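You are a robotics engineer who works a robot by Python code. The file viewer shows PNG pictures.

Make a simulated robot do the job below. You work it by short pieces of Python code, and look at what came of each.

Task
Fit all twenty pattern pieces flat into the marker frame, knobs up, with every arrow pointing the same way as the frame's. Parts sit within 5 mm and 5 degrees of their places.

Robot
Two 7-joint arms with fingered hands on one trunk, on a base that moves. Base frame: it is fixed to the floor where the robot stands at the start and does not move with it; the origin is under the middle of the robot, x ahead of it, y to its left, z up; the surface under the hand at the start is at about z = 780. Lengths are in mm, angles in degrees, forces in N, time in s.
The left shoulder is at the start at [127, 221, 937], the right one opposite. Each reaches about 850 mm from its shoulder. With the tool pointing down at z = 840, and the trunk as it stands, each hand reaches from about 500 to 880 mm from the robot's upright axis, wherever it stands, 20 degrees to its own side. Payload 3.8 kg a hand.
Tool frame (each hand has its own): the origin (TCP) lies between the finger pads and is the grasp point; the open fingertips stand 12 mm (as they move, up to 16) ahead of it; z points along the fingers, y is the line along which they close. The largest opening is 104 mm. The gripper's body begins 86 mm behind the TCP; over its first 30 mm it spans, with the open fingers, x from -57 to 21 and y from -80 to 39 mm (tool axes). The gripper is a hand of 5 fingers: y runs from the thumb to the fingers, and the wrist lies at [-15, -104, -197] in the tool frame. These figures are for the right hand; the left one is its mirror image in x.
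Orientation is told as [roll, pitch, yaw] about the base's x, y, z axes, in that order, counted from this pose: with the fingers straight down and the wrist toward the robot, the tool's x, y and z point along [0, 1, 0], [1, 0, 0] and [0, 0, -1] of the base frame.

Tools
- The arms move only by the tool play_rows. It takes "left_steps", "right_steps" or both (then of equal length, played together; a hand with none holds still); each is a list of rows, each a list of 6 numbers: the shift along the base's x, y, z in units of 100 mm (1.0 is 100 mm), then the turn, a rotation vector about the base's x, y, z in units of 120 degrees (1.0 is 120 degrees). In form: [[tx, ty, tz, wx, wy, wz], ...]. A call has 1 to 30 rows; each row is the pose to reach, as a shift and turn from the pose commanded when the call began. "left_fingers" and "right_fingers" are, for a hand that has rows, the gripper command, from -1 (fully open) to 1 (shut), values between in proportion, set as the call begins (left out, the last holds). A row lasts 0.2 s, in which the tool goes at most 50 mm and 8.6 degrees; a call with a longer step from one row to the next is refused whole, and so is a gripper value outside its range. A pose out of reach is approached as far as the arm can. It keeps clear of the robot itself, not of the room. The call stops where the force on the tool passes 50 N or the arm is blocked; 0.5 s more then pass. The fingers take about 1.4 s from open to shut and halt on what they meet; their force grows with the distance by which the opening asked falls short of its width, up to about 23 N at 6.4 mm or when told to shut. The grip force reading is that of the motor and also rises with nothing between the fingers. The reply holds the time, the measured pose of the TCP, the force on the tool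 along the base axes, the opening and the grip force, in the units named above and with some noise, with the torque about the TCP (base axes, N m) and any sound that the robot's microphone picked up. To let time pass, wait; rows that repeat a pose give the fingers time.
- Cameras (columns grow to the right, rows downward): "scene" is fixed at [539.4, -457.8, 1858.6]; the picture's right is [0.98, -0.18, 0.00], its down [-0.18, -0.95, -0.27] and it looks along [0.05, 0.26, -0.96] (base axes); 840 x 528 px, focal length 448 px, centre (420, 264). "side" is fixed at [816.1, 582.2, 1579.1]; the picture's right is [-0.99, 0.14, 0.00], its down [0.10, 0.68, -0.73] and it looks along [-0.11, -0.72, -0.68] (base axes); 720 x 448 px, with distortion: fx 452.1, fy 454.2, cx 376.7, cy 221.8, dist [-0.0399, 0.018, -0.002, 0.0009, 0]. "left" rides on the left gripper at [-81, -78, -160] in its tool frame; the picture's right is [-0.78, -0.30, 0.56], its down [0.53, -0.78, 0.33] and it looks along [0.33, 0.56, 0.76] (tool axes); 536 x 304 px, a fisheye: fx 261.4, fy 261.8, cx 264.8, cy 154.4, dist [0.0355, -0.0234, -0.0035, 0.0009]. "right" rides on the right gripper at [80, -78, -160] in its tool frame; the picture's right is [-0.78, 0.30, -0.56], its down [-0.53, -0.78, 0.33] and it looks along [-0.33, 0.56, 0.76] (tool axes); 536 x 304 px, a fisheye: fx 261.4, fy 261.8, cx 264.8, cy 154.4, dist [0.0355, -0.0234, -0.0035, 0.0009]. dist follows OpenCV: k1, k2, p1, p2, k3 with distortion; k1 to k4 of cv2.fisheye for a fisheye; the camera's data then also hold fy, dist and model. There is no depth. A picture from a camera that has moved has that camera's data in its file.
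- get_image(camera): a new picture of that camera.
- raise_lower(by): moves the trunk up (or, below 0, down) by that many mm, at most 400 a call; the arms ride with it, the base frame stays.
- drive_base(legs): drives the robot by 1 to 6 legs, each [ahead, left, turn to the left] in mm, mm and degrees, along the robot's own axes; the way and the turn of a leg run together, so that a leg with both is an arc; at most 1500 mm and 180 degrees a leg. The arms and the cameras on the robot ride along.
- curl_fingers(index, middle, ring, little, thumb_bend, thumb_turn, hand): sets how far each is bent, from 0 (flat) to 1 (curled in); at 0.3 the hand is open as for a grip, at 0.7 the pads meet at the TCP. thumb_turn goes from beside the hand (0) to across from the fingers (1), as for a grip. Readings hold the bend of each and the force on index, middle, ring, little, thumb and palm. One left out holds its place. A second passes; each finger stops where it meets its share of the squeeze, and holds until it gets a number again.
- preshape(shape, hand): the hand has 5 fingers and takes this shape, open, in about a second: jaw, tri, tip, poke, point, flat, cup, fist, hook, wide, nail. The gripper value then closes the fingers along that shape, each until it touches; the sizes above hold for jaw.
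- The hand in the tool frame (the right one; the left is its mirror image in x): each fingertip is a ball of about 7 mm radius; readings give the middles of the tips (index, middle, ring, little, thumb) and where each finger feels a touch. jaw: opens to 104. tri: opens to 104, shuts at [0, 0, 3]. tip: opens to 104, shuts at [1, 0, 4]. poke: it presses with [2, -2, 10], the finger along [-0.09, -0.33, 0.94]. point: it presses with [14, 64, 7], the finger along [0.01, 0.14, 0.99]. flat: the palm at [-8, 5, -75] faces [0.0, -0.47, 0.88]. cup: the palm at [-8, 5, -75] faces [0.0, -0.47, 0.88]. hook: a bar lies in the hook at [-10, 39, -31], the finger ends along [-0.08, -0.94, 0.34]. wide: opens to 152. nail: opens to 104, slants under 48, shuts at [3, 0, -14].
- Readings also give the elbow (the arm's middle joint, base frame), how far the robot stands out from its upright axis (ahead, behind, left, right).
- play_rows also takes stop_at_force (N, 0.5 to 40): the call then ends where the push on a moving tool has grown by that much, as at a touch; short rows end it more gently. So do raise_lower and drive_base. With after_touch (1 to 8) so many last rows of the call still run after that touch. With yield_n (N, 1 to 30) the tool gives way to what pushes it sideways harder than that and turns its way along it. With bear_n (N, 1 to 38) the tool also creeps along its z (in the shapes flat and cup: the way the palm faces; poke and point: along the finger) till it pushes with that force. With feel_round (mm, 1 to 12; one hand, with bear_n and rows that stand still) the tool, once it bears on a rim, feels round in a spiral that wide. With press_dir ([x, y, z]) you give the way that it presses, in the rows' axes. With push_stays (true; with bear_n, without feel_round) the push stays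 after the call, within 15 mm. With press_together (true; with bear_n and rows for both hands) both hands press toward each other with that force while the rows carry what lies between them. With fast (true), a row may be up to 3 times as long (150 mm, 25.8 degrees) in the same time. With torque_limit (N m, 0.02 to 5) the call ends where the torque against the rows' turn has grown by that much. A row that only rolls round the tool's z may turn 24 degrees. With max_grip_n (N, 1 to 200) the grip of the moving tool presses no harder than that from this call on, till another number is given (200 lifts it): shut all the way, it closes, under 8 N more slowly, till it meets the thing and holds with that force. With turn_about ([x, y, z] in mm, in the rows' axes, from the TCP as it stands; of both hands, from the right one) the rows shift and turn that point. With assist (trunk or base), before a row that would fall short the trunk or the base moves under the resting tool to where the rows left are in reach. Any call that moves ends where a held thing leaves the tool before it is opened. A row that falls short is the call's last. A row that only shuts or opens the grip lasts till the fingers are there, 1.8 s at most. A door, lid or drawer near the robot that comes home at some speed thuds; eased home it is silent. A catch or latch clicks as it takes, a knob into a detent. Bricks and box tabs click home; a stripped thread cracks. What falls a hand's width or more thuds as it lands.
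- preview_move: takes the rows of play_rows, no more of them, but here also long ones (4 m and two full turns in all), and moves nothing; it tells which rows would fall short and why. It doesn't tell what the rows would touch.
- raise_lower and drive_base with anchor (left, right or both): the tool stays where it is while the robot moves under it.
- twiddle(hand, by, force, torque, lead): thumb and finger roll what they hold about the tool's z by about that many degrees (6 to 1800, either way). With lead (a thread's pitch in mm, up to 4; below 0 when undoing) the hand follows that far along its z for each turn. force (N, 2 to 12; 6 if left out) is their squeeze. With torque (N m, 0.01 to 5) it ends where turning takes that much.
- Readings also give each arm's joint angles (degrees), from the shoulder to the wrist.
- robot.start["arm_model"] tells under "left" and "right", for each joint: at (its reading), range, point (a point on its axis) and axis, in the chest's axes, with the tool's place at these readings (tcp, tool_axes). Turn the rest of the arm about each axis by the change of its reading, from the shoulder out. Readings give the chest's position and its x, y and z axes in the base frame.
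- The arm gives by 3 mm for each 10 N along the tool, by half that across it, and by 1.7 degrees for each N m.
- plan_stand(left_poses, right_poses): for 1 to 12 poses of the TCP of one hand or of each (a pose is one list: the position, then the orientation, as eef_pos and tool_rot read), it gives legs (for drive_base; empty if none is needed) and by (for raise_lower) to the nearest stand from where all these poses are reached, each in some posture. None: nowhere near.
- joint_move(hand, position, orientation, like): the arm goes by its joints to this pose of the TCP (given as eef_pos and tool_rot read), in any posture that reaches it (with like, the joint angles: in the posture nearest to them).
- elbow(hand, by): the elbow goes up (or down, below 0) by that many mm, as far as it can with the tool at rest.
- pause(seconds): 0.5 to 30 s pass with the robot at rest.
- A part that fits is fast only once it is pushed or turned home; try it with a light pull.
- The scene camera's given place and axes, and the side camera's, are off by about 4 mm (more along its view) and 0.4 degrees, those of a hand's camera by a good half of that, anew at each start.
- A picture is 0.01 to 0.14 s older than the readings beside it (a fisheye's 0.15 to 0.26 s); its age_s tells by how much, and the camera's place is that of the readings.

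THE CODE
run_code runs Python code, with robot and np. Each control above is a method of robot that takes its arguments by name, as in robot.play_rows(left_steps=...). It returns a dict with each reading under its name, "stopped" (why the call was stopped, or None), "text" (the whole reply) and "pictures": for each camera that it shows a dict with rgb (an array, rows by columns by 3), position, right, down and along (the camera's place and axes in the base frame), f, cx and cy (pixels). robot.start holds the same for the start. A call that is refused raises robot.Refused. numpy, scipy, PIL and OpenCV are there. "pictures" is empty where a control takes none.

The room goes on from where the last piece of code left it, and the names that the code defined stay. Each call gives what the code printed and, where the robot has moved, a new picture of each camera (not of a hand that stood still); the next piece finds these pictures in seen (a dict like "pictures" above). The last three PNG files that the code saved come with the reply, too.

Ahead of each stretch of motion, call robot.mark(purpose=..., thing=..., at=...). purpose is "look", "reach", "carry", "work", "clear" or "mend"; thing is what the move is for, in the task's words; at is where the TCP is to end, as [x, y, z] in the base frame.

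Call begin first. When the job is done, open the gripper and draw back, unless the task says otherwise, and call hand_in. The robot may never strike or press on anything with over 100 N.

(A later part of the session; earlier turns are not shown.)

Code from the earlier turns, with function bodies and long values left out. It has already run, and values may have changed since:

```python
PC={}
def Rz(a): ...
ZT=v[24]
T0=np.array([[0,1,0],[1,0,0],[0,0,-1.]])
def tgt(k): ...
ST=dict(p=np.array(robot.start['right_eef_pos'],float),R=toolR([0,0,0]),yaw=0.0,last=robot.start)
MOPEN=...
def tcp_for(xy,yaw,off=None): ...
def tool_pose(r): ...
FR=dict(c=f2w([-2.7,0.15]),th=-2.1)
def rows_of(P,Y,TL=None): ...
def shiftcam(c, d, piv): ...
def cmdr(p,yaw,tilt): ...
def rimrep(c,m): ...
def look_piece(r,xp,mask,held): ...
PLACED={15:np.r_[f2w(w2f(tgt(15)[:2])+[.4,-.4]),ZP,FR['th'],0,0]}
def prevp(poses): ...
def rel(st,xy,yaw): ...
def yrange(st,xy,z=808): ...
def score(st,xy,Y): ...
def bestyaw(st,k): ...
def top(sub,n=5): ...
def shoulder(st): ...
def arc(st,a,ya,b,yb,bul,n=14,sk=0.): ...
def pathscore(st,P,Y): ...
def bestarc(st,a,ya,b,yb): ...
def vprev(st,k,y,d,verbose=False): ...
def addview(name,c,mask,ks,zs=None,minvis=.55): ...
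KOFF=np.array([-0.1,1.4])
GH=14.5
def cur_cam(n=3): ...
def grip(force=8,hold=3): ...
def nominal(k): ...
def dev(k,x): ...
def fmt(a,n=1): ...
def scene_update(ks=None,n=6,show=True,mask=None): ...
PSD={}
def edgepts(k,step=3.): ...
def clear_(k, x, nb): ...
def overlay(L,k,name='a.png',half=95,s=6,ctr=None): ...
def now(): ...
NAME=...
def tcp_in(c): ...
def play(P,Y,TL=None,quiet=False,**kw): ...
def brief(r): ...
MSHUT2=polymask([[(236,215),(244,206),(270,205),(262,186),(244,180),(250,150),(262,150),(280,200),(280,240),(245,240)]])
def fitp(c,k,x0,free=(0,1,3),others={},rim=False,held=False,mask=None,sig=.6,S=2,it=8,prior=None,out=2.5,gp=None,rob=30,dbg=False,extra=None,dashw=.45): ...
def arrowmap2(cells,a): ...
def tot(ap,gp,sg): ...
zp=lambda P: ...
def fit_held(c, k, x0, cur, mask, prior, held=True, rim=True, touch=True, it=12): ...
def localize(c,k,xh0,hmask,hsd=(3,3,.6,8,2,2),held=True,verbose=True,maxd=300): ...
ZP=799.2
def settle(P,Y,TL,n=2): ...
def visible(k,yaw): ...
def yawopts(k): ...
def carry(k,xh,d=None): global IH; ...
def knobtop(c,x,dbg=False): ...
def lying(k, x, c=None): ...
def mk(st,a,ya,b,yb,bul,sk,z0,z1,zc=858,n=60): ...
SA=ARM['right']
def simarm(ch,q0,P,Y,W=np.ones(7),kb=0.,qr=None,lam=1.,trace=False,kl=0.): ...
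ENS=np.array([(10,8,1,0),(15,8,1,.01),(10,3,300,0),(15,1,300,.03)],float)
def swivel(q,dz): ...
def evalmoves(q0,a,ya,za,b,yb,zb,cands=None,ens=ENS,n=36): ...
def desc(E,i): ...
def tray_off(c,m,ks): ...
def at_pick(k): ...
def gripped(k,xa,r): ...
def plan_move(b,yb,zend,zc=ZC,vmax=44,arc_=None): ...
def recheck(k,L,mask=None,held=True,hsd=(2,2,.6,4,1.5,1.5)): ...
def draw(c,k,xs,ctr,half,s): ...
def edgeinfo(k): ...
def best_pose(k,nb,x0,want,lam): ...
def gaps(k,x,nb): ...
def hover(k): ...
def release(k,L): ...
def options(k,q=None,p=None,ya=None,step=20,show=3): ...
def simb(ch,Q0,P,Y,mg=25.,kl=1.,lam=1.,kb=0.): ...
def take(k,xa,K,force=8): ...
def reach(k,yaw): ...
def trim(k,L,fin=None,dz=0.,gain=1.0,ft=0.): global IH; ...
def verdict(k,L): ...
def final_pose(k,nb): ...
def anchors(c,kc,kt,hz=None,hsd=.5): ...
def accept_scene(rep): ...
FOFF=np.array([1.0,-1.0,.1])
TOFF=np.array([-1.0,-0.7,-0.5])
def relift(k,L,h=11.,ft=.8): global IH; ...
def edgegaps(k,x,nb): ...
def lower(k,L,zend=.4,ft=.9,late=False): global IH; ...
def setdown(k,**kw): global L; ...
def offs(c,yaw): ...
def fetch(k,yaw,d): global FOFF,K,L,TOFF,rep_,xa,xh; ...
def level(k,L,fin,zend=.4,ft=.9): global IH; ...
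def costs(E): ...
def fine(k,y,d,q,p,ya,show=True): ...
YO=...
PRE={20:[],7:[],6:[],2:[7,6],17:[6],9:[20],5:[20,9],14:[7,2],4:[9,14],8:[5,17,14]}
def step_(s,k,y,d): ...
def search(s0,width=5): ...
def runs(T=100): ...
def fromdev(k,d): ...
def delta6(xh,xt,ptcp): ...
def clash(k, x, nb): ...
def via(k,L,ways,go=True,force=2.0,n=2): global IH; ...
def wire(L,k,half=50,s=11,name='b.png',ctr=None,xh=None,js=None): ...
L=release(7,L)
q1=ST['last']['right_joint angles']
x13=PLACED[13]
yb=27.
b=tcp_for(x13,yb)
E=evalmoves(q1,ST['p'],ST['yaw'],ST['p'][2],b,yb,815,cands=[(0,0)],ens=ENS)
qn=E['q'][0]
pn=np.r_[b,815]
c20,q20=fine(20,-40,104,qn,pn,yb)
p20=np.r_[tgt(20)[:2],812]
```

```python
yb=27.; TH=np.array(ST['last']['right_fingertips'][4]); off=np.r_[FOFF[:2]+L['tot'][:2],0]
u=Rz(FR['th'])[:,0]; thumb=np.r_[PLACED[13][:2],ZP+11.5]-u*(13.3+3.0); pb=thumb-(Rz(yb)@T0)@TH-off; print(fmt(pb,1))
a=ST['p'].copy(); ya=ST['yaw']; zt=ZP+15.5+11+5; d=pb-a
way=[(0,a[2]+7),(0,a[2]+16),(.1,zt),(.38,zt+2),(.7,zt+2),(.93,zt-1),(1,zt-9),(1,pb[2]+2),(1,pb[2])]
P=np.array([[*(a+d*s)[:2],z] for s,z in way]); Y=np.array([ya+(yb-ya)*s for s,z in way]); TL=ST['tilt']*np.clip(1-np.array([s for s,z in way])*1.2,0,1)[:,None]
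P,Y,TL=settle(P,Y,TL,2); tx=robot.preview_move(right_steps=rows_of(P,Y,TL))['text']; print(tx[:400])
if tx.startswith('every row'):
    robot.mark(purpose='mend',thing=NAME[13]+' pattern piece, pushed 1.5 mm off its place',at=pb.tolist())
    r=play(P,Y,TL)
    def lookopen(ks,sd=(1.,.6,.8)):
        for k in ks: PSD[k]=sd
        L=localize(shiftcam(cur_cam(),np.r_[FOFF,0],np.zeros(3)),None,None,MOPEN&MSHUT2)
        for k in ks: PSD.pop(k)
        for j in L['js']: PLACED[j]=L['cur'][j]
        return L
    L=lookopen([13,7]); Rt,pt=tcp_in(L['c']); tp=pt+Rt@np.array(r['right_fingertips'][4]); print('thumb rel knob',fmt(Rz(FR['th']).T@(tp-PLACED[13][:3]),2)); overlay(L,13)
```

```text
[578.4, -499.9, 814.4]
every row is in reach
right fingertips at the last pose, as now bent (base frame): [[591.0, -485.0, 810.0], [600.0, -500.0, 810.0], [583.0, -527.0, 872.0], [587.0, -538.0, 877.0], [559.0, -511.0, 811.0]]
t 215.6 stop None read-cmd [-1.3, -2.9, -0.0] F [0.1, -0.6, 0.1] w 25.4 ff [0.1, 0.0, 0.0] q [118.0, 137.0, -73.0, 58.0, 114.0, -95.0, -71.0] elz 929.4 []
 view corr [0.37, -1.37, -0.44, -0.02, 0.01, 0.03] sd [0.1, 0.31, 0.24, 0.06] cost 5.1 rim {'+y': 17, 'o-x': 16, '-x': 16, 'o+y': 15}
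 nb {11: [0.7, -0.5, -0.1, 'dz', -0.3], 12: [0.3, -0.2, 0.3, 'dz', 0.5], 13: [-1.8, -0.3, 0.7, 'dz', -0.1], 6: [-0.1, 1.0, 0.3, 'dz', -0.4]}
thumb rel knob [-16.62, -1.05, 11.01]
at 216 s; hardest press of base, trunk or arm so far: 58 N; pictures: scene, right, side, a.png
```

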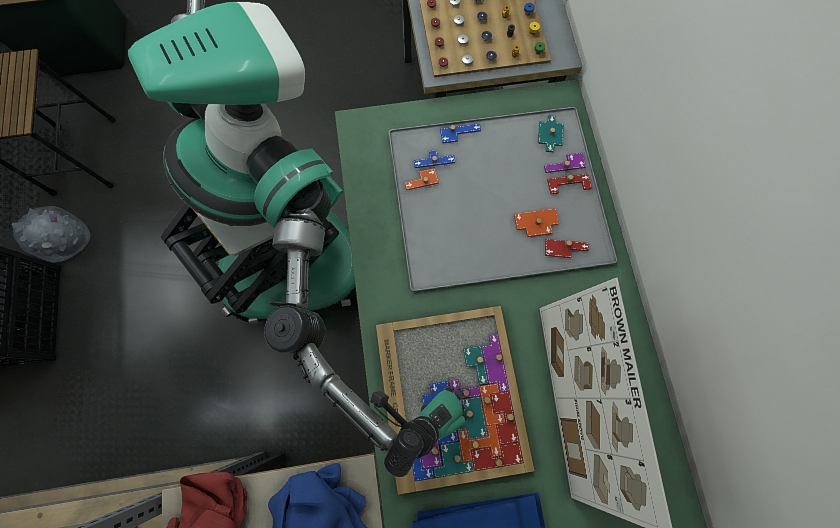

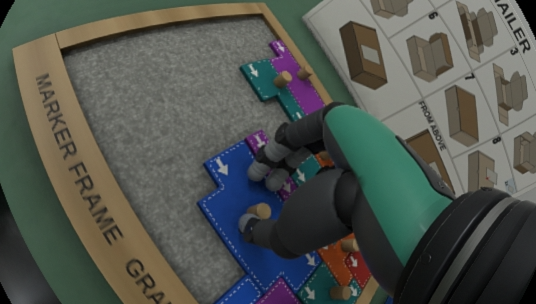

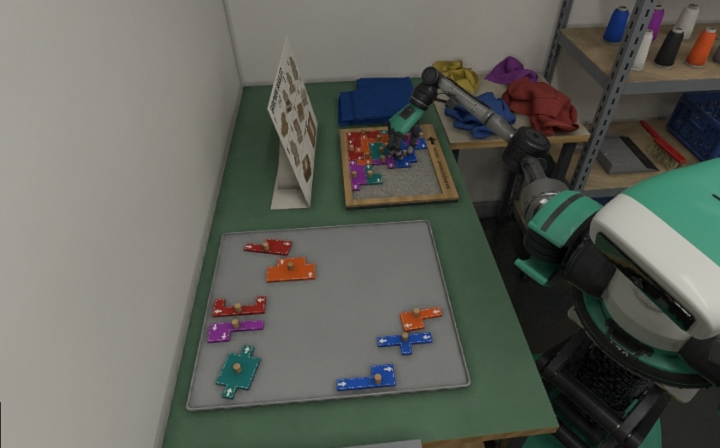

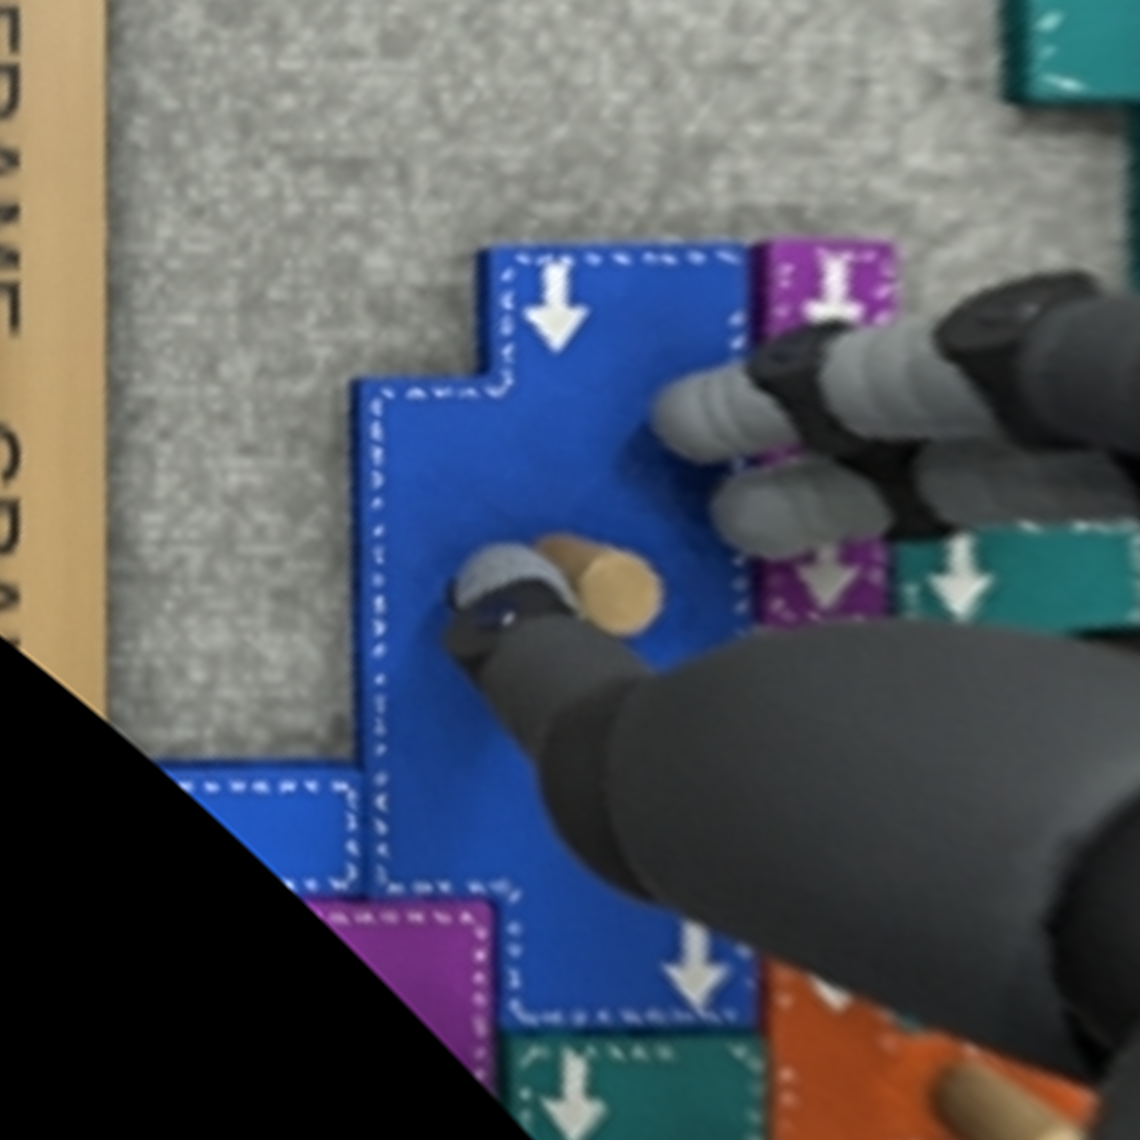

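```python
a=ST['p'].copy(); Rf=Rz(FR['th'])
P=np.array([a+Rf@v for v in ([1.5,.7,0],[3.2,1.1,0],[4.4,1.1,0],[5.0,1.1,0])]); r=play(*settle(P,np.full(4,ST['yaw']),np.tile(ST['tilt'],(4,1)),2),stop_at_force=3.)
L=lookopen([13],(1.5,.6,1.)); Rt,pt=tcp_in(L['c']); tp=pt+Rt@np.array(r['right_fingertips'][4]); print('thumb rel knob',fmt(Rz(FR['th']).T@(tp-PLACED[13][:3]),2)); overlay(L,13)
```

```text
t 217.0 stop None read-cmd [-2.0, -2.9, 0.6] F [-1.6, 0.6, 0.1] w 25.0 ff [0.0, 0.1, 1.0] q [118.0, 137.0, -73.0, 58.0, 114.0, -94.0, -70.0] elz 932.8 []
 view corr [0.43, -0.98, -0.22, -0.05, 0.03, 0.08] sd [0.1, 0.3, 0.23, 0.06] cost 4.4 rim {'+y': 17, 'o-x': 15, '-x': 15, 'o+y': 17}
 nb {11: [0.7, -0.6, -0.2, 'dz', -0.0], 12: [0.2, -0.3, 0.5, 'dz', 0.6], 13: [1.0, 0.2, -0.4, 'dz', -0.1], 6: [-0.2, 0.9, 0.4, 'dz', -0.2]}
thumb rel knob [-14.72, -1.27, 11.05]
at 217 s; hardest press of base, trunk or arm so far: 58 N; pictures: scene, right, side, a.png
```

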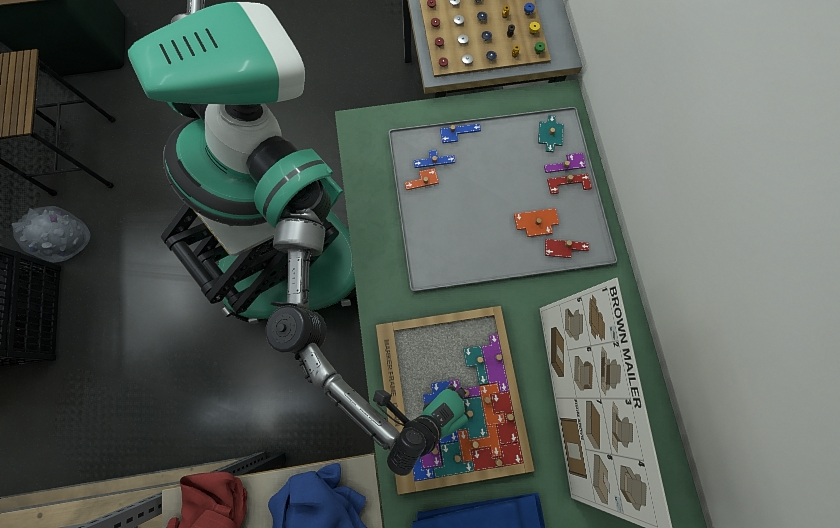

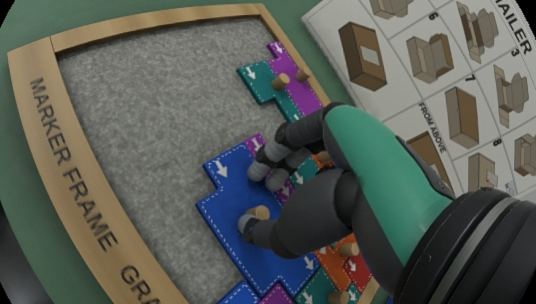

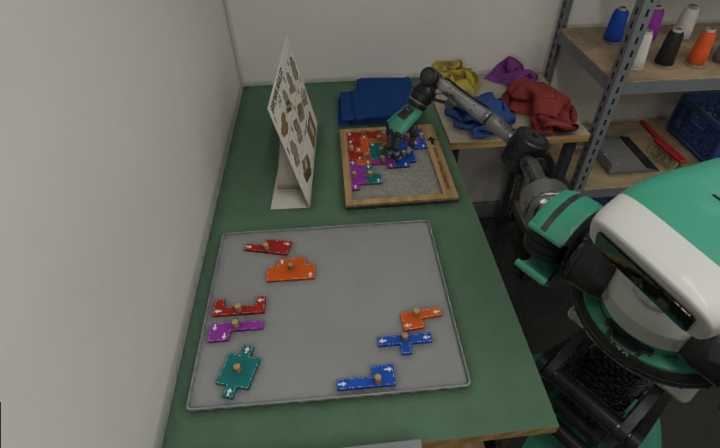

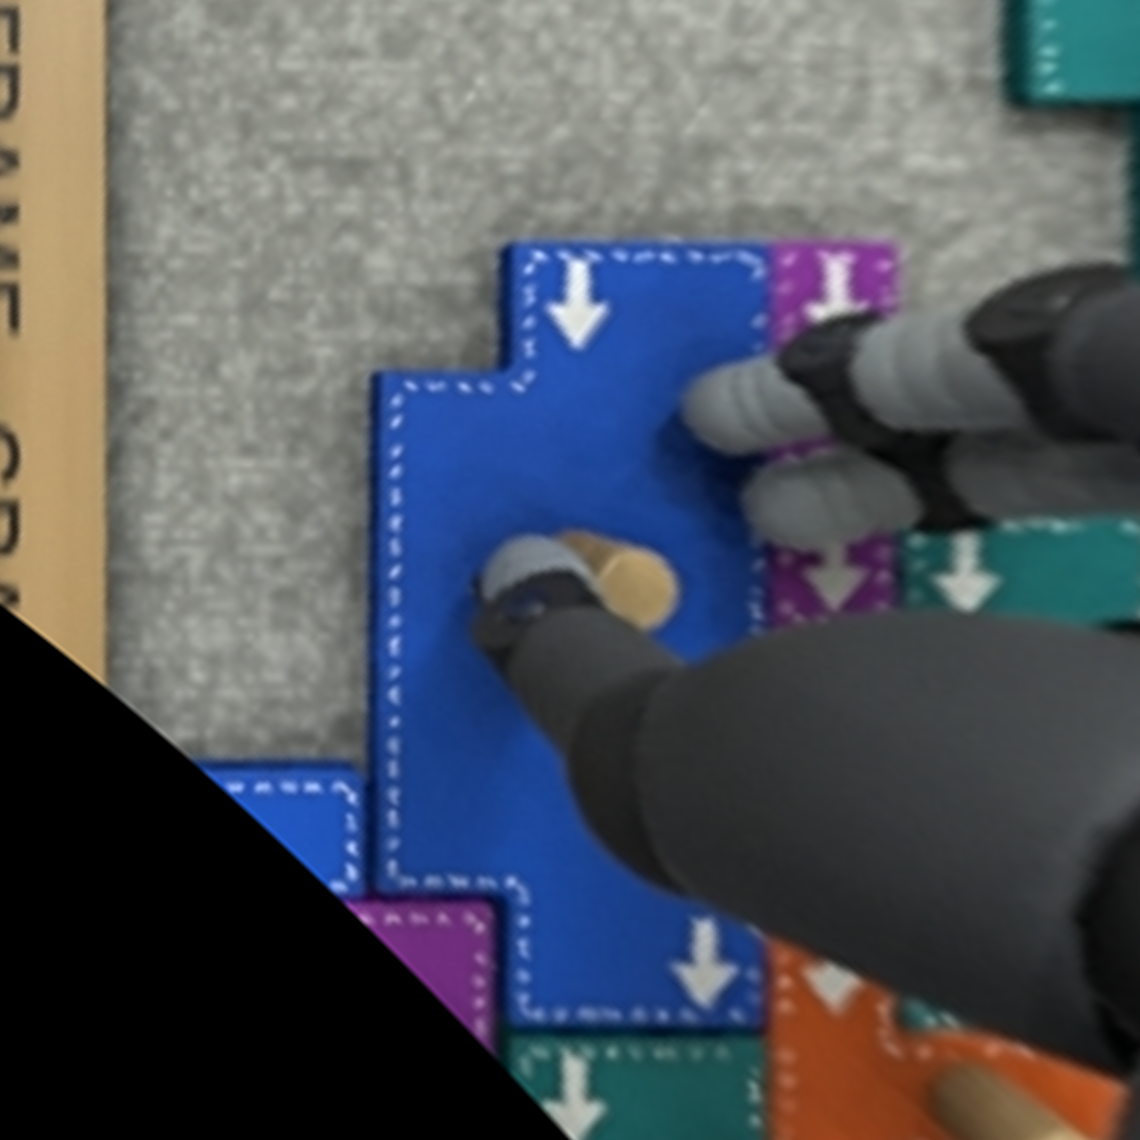

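```python
BACK=None
def reach(k,yaw):
    global BACK
    x=PC[k]['x']; b=tcp_for(x,yaw)-TOFF[:2]; z=ZT+GH-TOFF[2]; P,Y,TL,ok=plan_move(b,yaw,z)
    if not ok: return None
    if BACK is not None:
        w=np.clip(1.5-np.arange(len(P))/4,0,1)[:,None]; P=np.vstack([ST['p']+BACK,P+w*BACK]); Y=np.r_[ST['yaw'],Y]; TL=np.vstack([ST['tilt'],TL]); BACK=None
    robot.mark(purpose='reach',thing=NAME[k]+' pattern piece',at=[float(b[0]),float(b[1]),float(z)])
    return play(*settle(P,Y,TL,2))
BACK=Rf@[-3.5,0,0]
c20,q20=fine(20,-40,104,ST['last']['right_joint angles'],ST['p'],ST['yaw'])
if c20<500: ok=fetch(20,-40.,104); print(ok)
```

```text
20 -40 104 cost 25 + 35 
    arc (-60, -0.9) rows 14 elbow min 912 end 930 err 0.0 margins 6/31 sign 25 dq 8 div 10 q [95.0, 81.0, -56.0, 73.0, 51.0, -84.0, 58.0] 
    arc (-60, 0.9) rows 18 elbow min 929 end 1003 err 0.6 margins 1/5 sign 35 dq 11 div 1 q [94.0, 136.0, -87.0, 47.0, 141.0, -110.0, -115.0]
 plan 26 arc (-60, -0.9) rows 14 elbow min 912 end 924 err 0.1 margins 6/30 sign 25 dq 6 div 19 q [97.0, 81.0, -57.0, 73.0, 51.0, -84.0, 58.0]
 rows 18 ok
t 221.3 stop None read-cmd [-1.9, -1.7, 0.5] F [0.0, 0.8, -0.5] w 24.8 ff [0.0, 0.1, 0.0] q [81.0, 78.0, -36.0, 73.0, 46.0, -87.0, 56.0] elz 912.0 []
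 tray {14: [0.1, -1.2, 0.3, 0.0]} 
 piece [0.61, -1.16, 0.63, 0.14] knob in tool [-1.61, 1.51, 14.47]
scene: {15: [-0.1, -0.1, -0.0, 9], 11: [0.5, -0.0, -0.2, 9], 12: [0.2, -0.1, 0.3, 10], 3: [-0.2, 0.1, -0.2, 9], 13: [1.0, 0.6, -0.6, 8], 18: [0.0, -0.6, -0.2, 8], 1: [-0.1, -0.6, 0.1, 10], 10: [0.0, 0.0, 0.3, 8], 16: [-0.7, 0.4, -0.0, 10], 19: [-1.4, 0.5, -0.0, 10], 6: [0.3, 1.2, 0.2, 9], 7: [0.4, 0.1, -0.5, 10]}
 off by [-0.9, -1.2, 0.0]
 gripped, moved by [0.46, -0.66, 0.06, 0.46, 0.18, -0.46] in tool [-1.8, 2.3, 14.4] anch [0.1, -0.6] ff [2.4, 3.0, 5.1] F [0.02, -0.05, 0.16] t 223.0
 plan 35 arc (-60, 0.3) rows 16 elbow min 911 end 994 err 1.0 margins 0/4 sign 36 dq 10 div 3 q [96.0, 137.0, -85.0, 48.0, 139.0, -110.0, -114.0]
 rows 19 ok
t 227.4 stop None read-cmd [-0.6, -1.2, -0.7] F [0.7, 0.2, 0.6] w 3.9 ff [4.3, 5.5, 6.8] q [102.0, 136.0, -80.0, 47.0, 130.0, -114.0, -111.0] elz 978.4 []
 view corr [0.61, -0.44, -0.36, -0.48, 0.02, -0.05] sd [0.19, 0.33, 0.36, 0.09] cost 3.9 rim {'+y': 6, 'o-x': 21, '-x': 13, 'o+y': 8}
 nb {13: [0.9, 0.5, -0.5, 'dz', 1.1]}
 held dev [2.16, 0.5, 14.28, -3.01, -1.0, -0.47] sd [0.26, 0.16, 0.4, 0.36, 0.55, 0.59] rms 5.2 anch [-0.2, -0.4, 0.0, 0.6] in tool [-2.6, 2.7, 13.8]
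 raw [2.08, 0.49, 14.35, -3.01, -0.98, -0.45]
True
at 227 s; hardest press of base, trunk or arm so far: 58 N; pictures: scene, right, side, a.png
```

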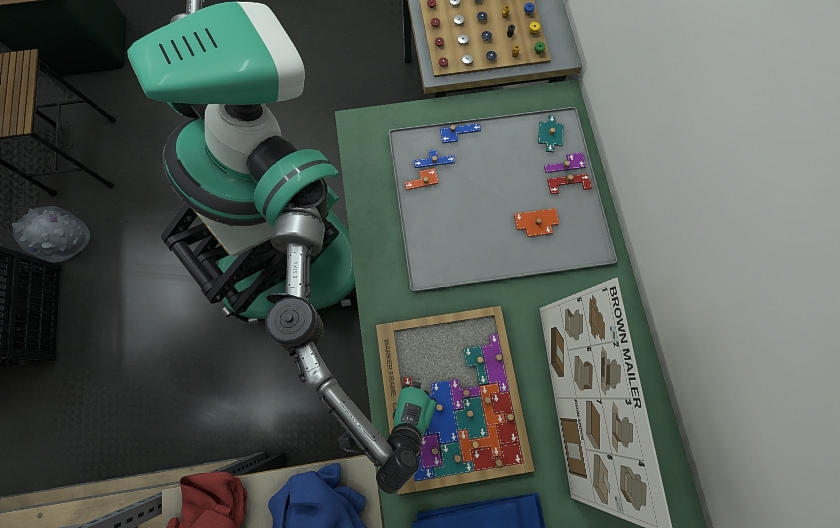

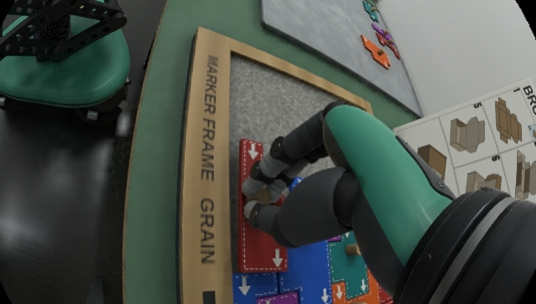

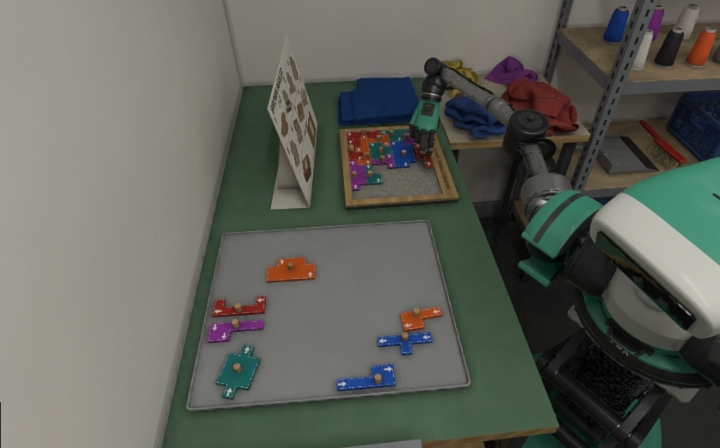

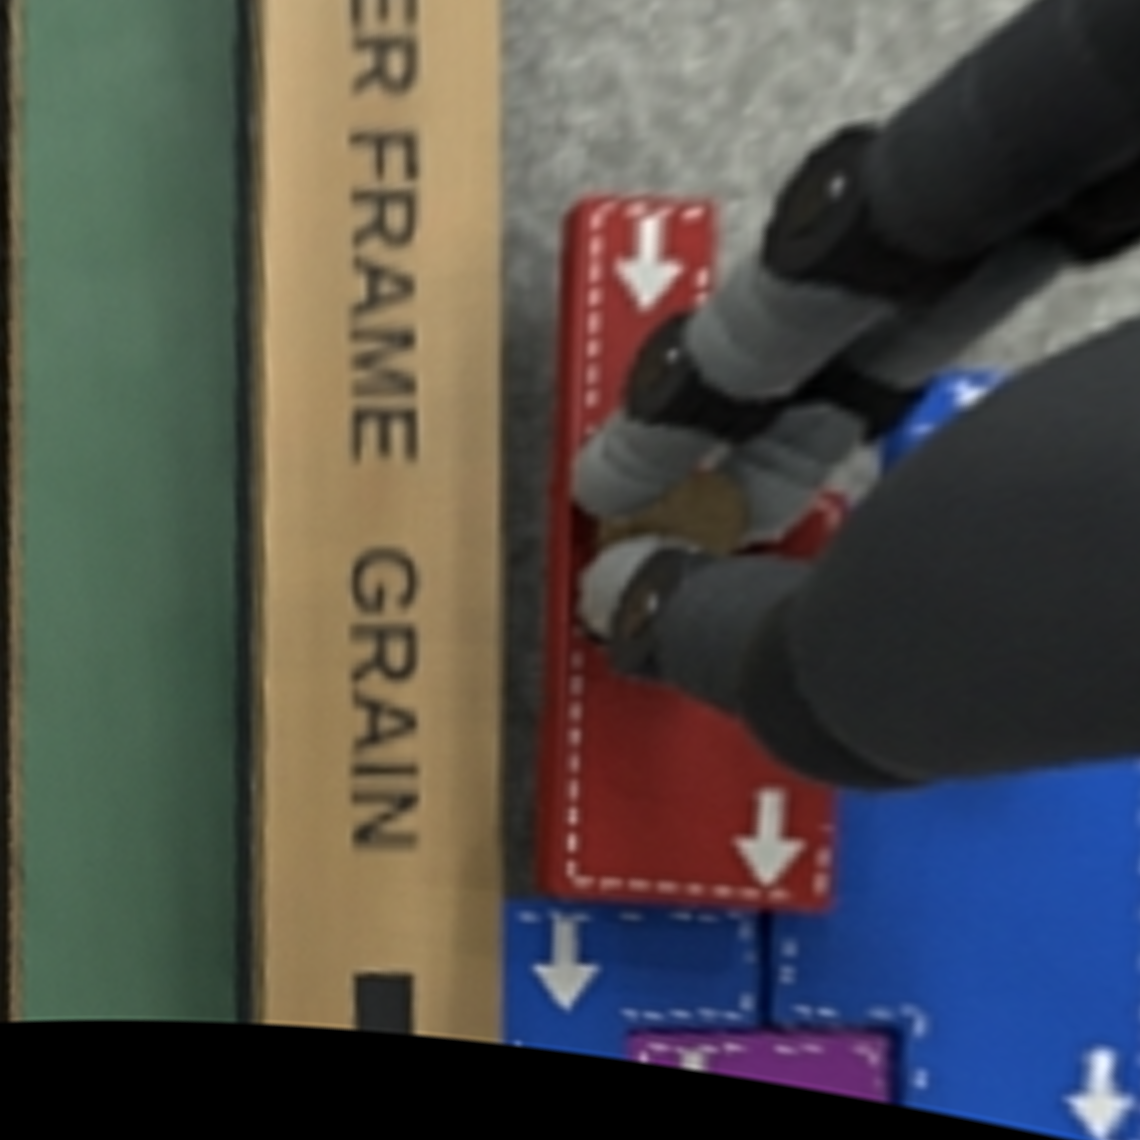

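```python
dr=dev(20,best_pose(20,L['cur'],nominal(20),2.5,.1)); print(fmt(dr,2),gaps(20,fromdev(20,dr),L['cur']),SA.rg[5])
d0=dev(20,L['xh']); d1=np.r_[dr[0],dr[1]+.3,9.6,dr[3],-.1,0]
r=via(20,L,[tuple(np.round(d0+(d1-d0)*np.array([u,u,w,u,u,u]),2)) for u,w in((.45,.25),(.9,.65),(1,1))]); L=recheck(20,L); overlay(L,20)
```

```text
[0.58, 1.48, 0.0, -0.0, 0.0, 0.0] {'-y': 2.4, '+x': 1.5, '+y': 4.5, '-x': 1.4} [-115.  115.]
   (np.float64(1.45), np.float64(1.08), np.float64(13.11), np.float64(-1.66), np.float64(-0.6), np.float64(-0.26)) above by 5.5
   (np.float64(0.74), np.float64(1.65), np.float64(11.24), np.float64(-0.3), np.float64(-0.19), np.float64(-0.05)) above by 4.1
   (np.float64(0.58), np.float64(1.78), np.float64(9.6), np.float64(-0.0), np.float64(-0.1), np.float64(0.0)) above by 2.5
every row is in reach
right fingertips at the last pose, as now bent (base frame): [[502.0, -477.0, 819.0], [520.0, -480.0, 818.0], [530.0, -500.0, 887.0], [541.0, -507.0, 892.0], [504.0, -495.0, 819.
t 228.7 stop None read-cmd [-1.4, -1.4, -0.7] F [-0.7, 0.2, 0.2] w 4.1 ff [3.0, 4.5, 4.5] q [100.0, 134.0, -82.0, 45.0, 132.0, -115.0, -115.0] elz 981.4 []
 view corr [0.1, -1.13, 0.32, -0.34, -0.12, 0.0] sd [0.2, 0.36, 0.42, 0.09] cost 6.2 rim {'+y': 6, 'o-x': 21, '-x': 7, 'o+y': 7}
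 nb {13: [0.6, 0.4, -0.6, 'dz', 1.0]}
 held dev [-0.04, 0.69, 10.36, 1.78, 0.61, 0.2] sd [0.26, 0.18, 0.39, 0.38, 0.61, 0.68] rms 5.4 anch [0.1, 0.3, -0.9, -0.5] in tool [-2.6, 2.3, 13.7]
 gaps {'-y': 1.4, '+x': 0.2, '+y': 2.2, '-x': -0.8}
at 229 s; hardest press of base, trunk or arm so far: 58 N; pictures: scene, right, side, a.png
```

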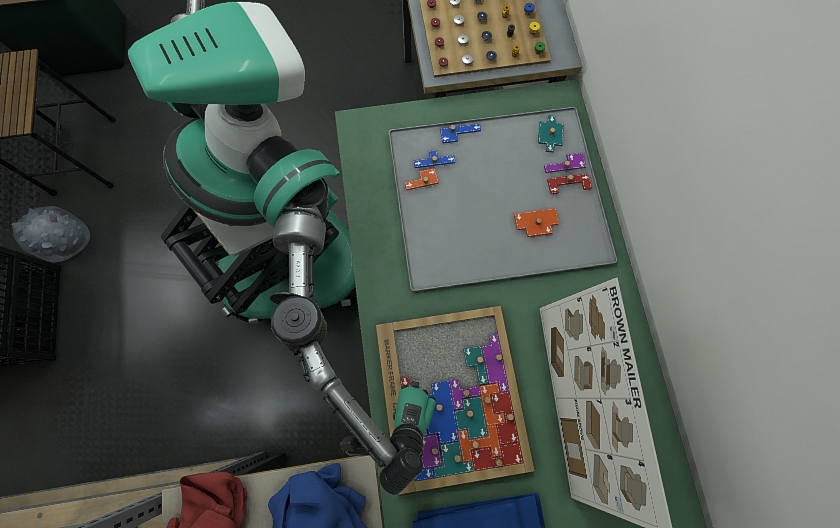

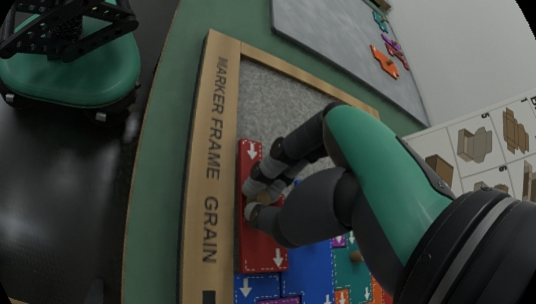

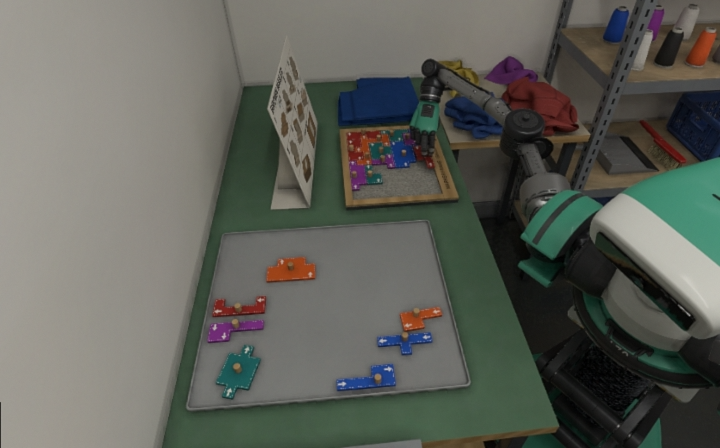

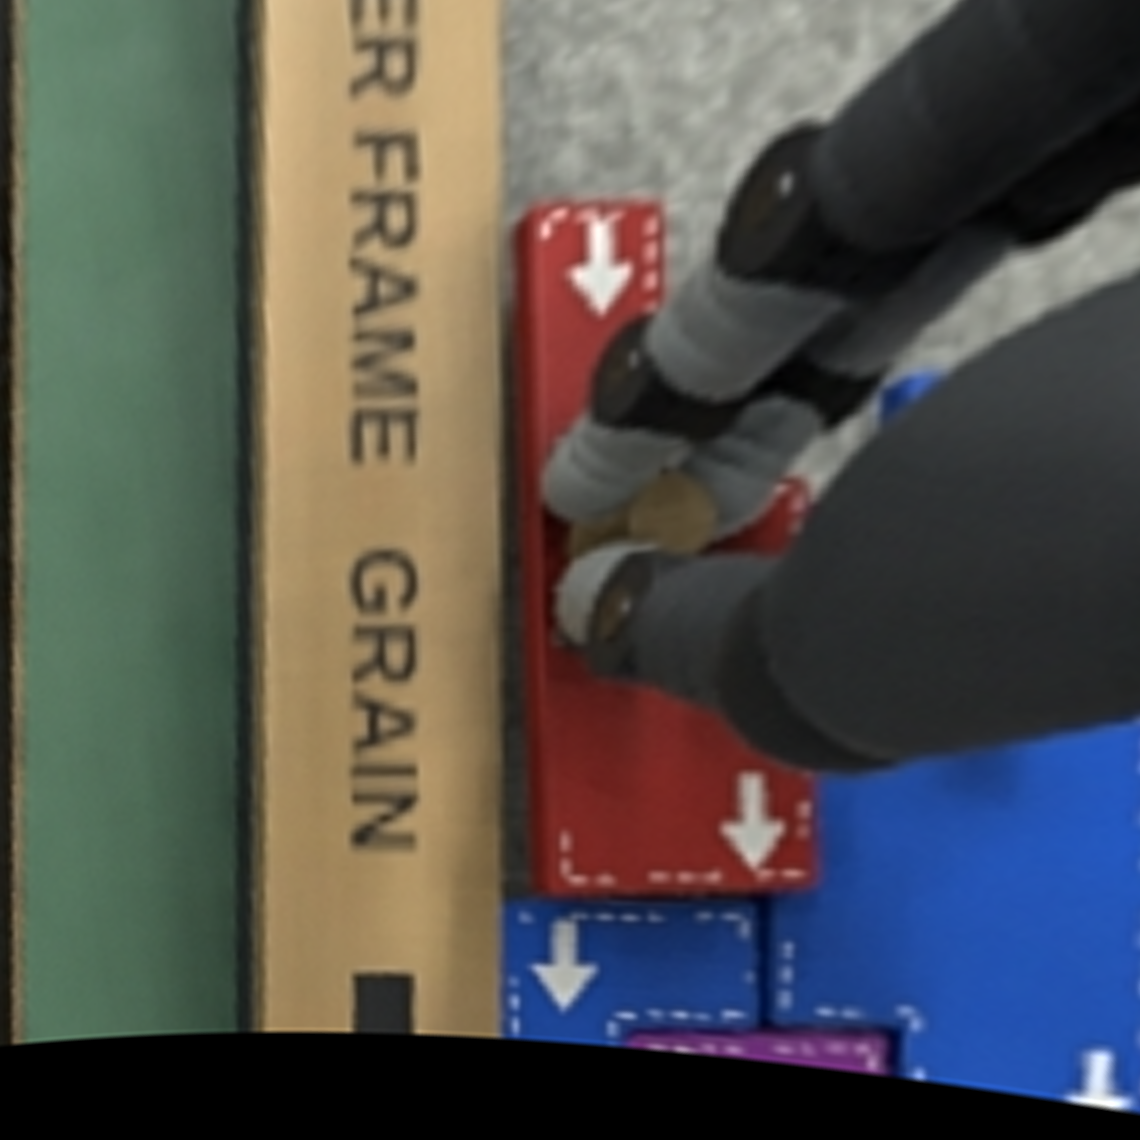

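```python
print(setdown(20))
```

```text
drop [0.42, 1.48, -0.0] {'-y': 2.4, '+x': 1.3, '+y': 4.3, '-x': 1.3} final [0.22, 0.29, 0.0] {'-y': 1.2, '+x': 1.5, '+y': 4.1, '-x': 1.1}
t 230.7 stop None read-cmd [-2.5, -2.6, -1.0] F [-0.7, 0.0, 0.5] w 3.8 ff [2.5, 3.8, 4.5] q [102.0, 135.0, -83.0, 47.0, 131.0, -113.0, -113.0] elz 979.2 []
 view corr [-0.43, -1.47, 0.19, -0.18, -0.06, 0.09] sd [0.21, 0.34, 0.4, 0.09] cost 7.9 rim {'+y': 7, 'o-x': 21, '-x': 8, 'o+y': 3}
 nb {13: [0.7, 0.4, -0.6, 'dz', 2.3]}
 held dev [-0.95, 0.47, 0.35, -0.79, -0.78, -0.93] sd [0.27, 0.18, 0.41, 0.4, 0.63, 0.63] rms 6.3 anch [0.5, 0.6, -0.6, 0.5] in tool [-1.8, 2.6, 13.6]
 gaps {'-y': 1.0, '+x': 3.3, '+y': 3.7, '-x': -0.8}
 from final [-1.18, 0.19, 0.35, -0.79, -0.78, -0.93]
 trim by [1.2, -0.27, 0.15] 0.79
t 231.6 stop None read-cmd [-1.6, -2.2, -1.0] F [0.1, 0.1, -0.7] w 3.8 ff [2.4, 3.8, 4.5] q [102.0, 135.0, -83.0, 47.0, 131.0, -113.0, -114.0] elz 980.0 []
 view corr [-0.17, -1.36, 0.04, -0.37, -0.04, 0.05] sd [0.2, 0.35, 0.4, 0.09] cost 7.3 rim {'+y': 7, 'o-x': 21, '-x': 7, 'o+y': 5}
 nb {13: [0.7, 0.4, -0.6, 'dz', 1.8]}
 held dev [1.35, 0.11, -0.31, 0.7, 0.5, -0.16] sd [0.27, 0.22, 0.43, 0.47, 0.79, 0.72] rms 7.0 anch [-0.0, 0.6] in tool [-2.7, 2.6, 14.3]
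 gaps {'-y': 0.9, '+x': -0.1, '+y': 4.2, '-x': 1.6}
 from final [1.13, -0.18, -0.31, 0.7, 0.5, -0.16]
trim
False
at 232 s; hardest press of base, trunk or arm so far: 58 N; pictures: scene, right, side, a.png
```

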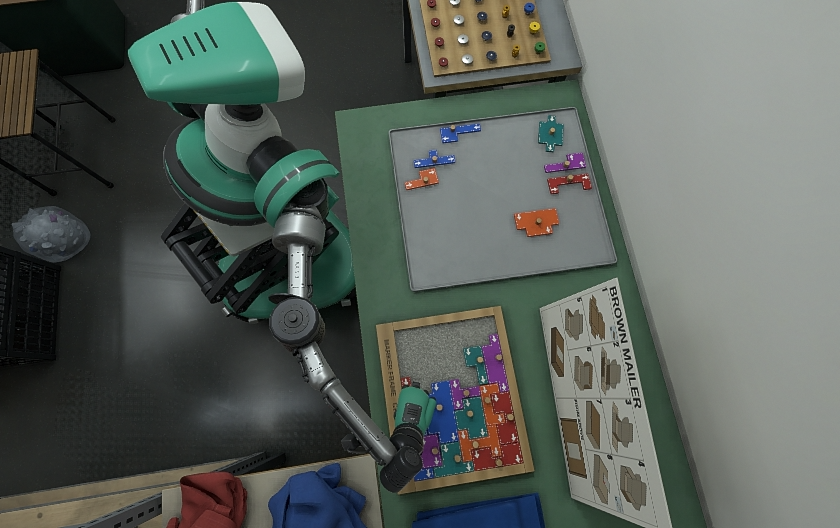

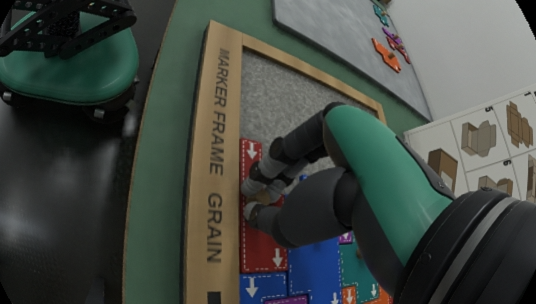

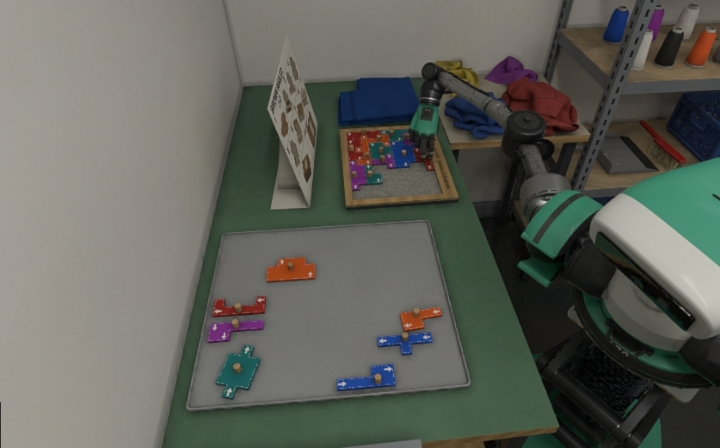

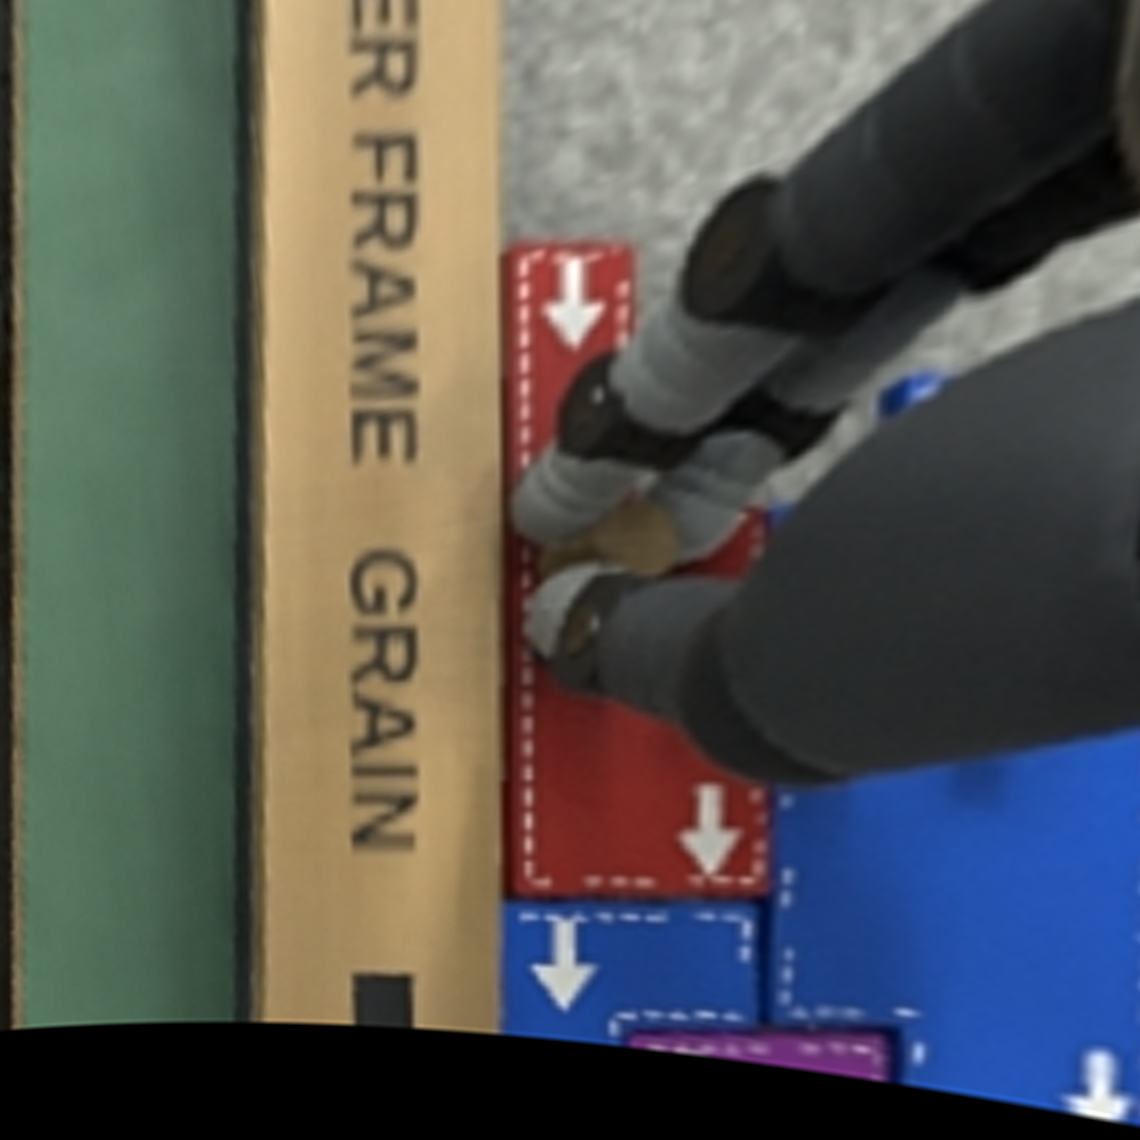

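```python
L=release(20,L)
def take(k,xa,K,force=8):
    Rt,pt=tool_pose(now()); e=Rt@(K-np.r_[KOFF,GH]); print(' off by',fmt(e))
    if abs(K[0]-KOFF[0])>.8 or np.abs(e[:2]).max()>1.3 or abs(e[2])>1.0:
        r=play([ST['p']+e]*8,[ST['yaw']]*8,right_fingers=1.0,max_grip_n=force,quiet=True)
    else: r=play([ST['p']]*3,[ST['yaw']]*3,right_fingers=1.0,max_grip_n=force,quiet=True)
    return gripped(k,xa,r)
q1=ST['last']['right_joint angles']
for k,ys,d in ((2,(100,110,120,130),-269),(2,(-60,-20),91),(9,(-90,-80,160,170),-95),(17,(20,40),1)):
    for y in ys: fine(k,y,d,q1,ST['p'],ST['yaw']); print('    vis',visible(k,y+d))
```

```text
t 233.3 stop None read-cmd [-1.6, -2.2, -1.0] F [-1.4, -1.2, -0.7] w 26.3 ff [0.0, 0.0, 0.0] q [102.0, 135.0, -83.0, 47.0, 131.0, -113.0, -114.0] elz 980.0 []
 view corr [-0.4, -0.56, -0.17, -0.44, -0.05, 0.04] sd [0.24, 0.45, 0.52, 0.09] cost 6.9 rim {'+y': 7, 'o-x': 21, '-x': 8, 'o+y': 4}
 nb {13: [0.4, 0.3, -0.5, 'dz', 1.7]}
2 100 -269 cost 27 + 43 
    arc (180, 0.9) rows 21 elbow min 981 end 1068 err 0.2 margins 0/13 sign 19 dq 11 div 3 q [-4.0, 124.0, 22.0, 102.0, 151.0, -52.0, -62.0] 
    arc (120, -0.3) rows 35 elbow min 1047 end 1084 err 0.1 margins 3/11 sign 35 dq 19 div 0 q [41.0, 126.0, -63.0, 64.0, 118.0, -104.0, 141.0]
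    vis (0.57, 49)
2 110 -269 cost 29 + 43 
    arc (180, 0.6) rows 21 elbow min 981 end 1057 err 0.1 margins 0/11 sign 12 dq 10 div 5 q [-10.0, 125.0, 27.0, 97.0, 153.0, -60.0, -72.0] 
    arc (90, 0.3) rows 35 elbow min 1023 end 1093 err 0.4 margins 2/14 sign 39 dq 21 div 1 q [44.0, 129.0, -63.0, 70.0, 113.0, -100.0, 136.0]
    vis (0.7, 47)
2 120 -269 cost 29 + 1045 
    arc (150, 0.9) rows 20 elbow min 981 end 1049 err 0.2 margins 0/10 sign 28 dq 12 div 5 q [-16.0, 125.0, 33.0, 93.0, 154.0, -67.0, -80.0] 
    arc (150, 0.6) rows 35 elbow min 974 end 1097 err 10.3 margins 5/13 sign 4 dq 21 div 11 q [39.0, 134.0, -65.0, 77.0, 116.0, -91.0, 128.0]
    vis (0.73, 48)
2 130 -269 cost 28 + 1055 
    arc (150, 0.9) rows 20 elbow min 981 end 1044 err 0.1 margins 0/10 sign 21 dq 9 div 5 q [-21.0, 127.0, 38.0, 88.0, 154.0, -74.0, -88.0] 
    arc (180, 0.9) rows 37 elbow min 921 end 1099 err 1.0 margins 5/12 sign -17 dq 22 div 8 q [47.0, 135.0, -66.0, 83.0, 107.0, -89.0, 124.0]
    vis (0.76, 46)
2 -60 91 cost 37 + 49 
    arc (120, 0) rows 19 elbow min 981 end 1084 err 0.4 margins 0/3 sign 98 dq 17 div 2 q [-25.0, 143.0, 51.0, 104.0, 96.0, -103.0, 142.0] 
    arc (60, -0.9) rows 18 elbow min 916 end 916 err 2.4 margins 0/14 sign 82 dq 41 div 4 q [120.0, 133.0, -73.0, 68.0, 112.0, -92.0, -62.0]
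    vis (0.59, 21)
2 -20 91 cost 32 + 1052 
    arc (90, -0.3) rows 19 elbow min 981 end 1120 err 0.3 margins 0/7 sign 126 dq 14 div 2 q [-5.0, 140.0, 33.0, 120.0, 88.0, -75.0, 113.0] 
    arc (120, 0.6) rows 18 elbow min 820 end 949 err 25.2 margins 0/0 sign 36 dq 15 div 2 q [-66.0, 63.0, 111.0, 44.0, 112.0, -115.0, -102.0]
    vis (0.65, 23)
9 -90 -95 cost 37 + 19 
    arc (150, -0.3) rows 22 elbow min 981 end 1143 err 1.6 margins 0/6 sign 86 dq 17 div 1 q [8.0, 138.0, 20.0, 128.0, 118.0, -97.0, 166.0] 
    arc (90, 0) rows 14 elbow min 1111 end 1111 err 0.0 margins 6/8 sign 93 dq 7 div 4 q [56.0, 139.0, -79.0, 80.0, 122.0, -104.0, 153.0]
    vis (0.47, 26)
9 -80 -95 cost 29 + 21 
    arc (150, 0) rows 20 elbow min 981 end 1137 err 1.4 margins 0/12 sign 86 dq 16 div 0 q [10.0, 135.0, 21.0, 132.0, 112.0, -97.0, 160.0] 
    arc (60, 0) rows 14 elbow min 1102 end 1102 err 0.0 margins 4/6 sign 124 dq 7 div 4 q [63.0, 140.0, -78.0, 85.0, 112.0, -104.0, 148.0]
    vis (0.47, 28)
9 160 -95 cost 21 + 23 
    arc (90, 0.3) rows 16 elbow min 981 end 1040 err 0.0 margins 0/18 sign 93 dq 10 div 3 q [15.0, 111.0, 9.0, 111.0, 144.0, -93.0, -108.0] 
    arc (120, -0.3) rows 15 elbow min 1008 end 1030 err 0.1 margins 5/5 sign 59 dq 9 div 4 q [85.0, 142.0, -90.0, 64.0, 153.0, -99.0, -113.0]
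    vis (0.57, 17)
9 170 -95 cost 22 + 18 
    arc (120, 0) rows 16 elbow min 981 end 1073 err 0.0 margins 0/16 sign 65 dq 8 div 0 q [11.0, 119.0, 9.0, 110.0, 148.0, -94.0, -120.0] 
    arc (60, 0) rows 14 elbow min 1037 end 1037 err 0.1 margins 6/8 sign 115 dq 10 div 4 q [81.0, 139.0, -91.0, 60.0, 154.0, -104.0, -123.0]
    vis (0.58, 17)
17 20 1 cost 20 + 20 
    arc (30, -0.9) rows 15 elbow min 981 end 1077 err 0.0 margins 0/21 sign 30 dq 8 div 11 q [26.0, 126.0, -28.0, 89.0, 137.0, -34.0, -14.0] 
    arc (-30, 0.9) rows 10 elbow min 1007 end 1007 err 0.0 margins 3/4 sign 67 dq 4 div 5 q [92.0, 143.0, -77.0, 92.0, 133.0, -61.0, -47.0]
    vis (0.66, 9)
17 40 1 cost 21 + 12 
    arc (30, -0.6) rows 15 elbow min 981 end 1007 err 0.0 margins 0/32 sign 30 dq 10 div 9 q [33.0, 110.0, -21.0, 79.0, 132.0, -51.0, -35.0] 
    arc (0, -0.9) rows 9 elbow min 1027 end 1027 err 0.0 margins 9/10 sign 38 dq 6 div 4 q [85.0, 137.0, -77.0, 82.0, 147.0, -71.0, -72.0]
    vis (0.56, 10)
at 233 s; hardest press of base, trunk or arm so far: 58 N; pictures: scene, right, side
```

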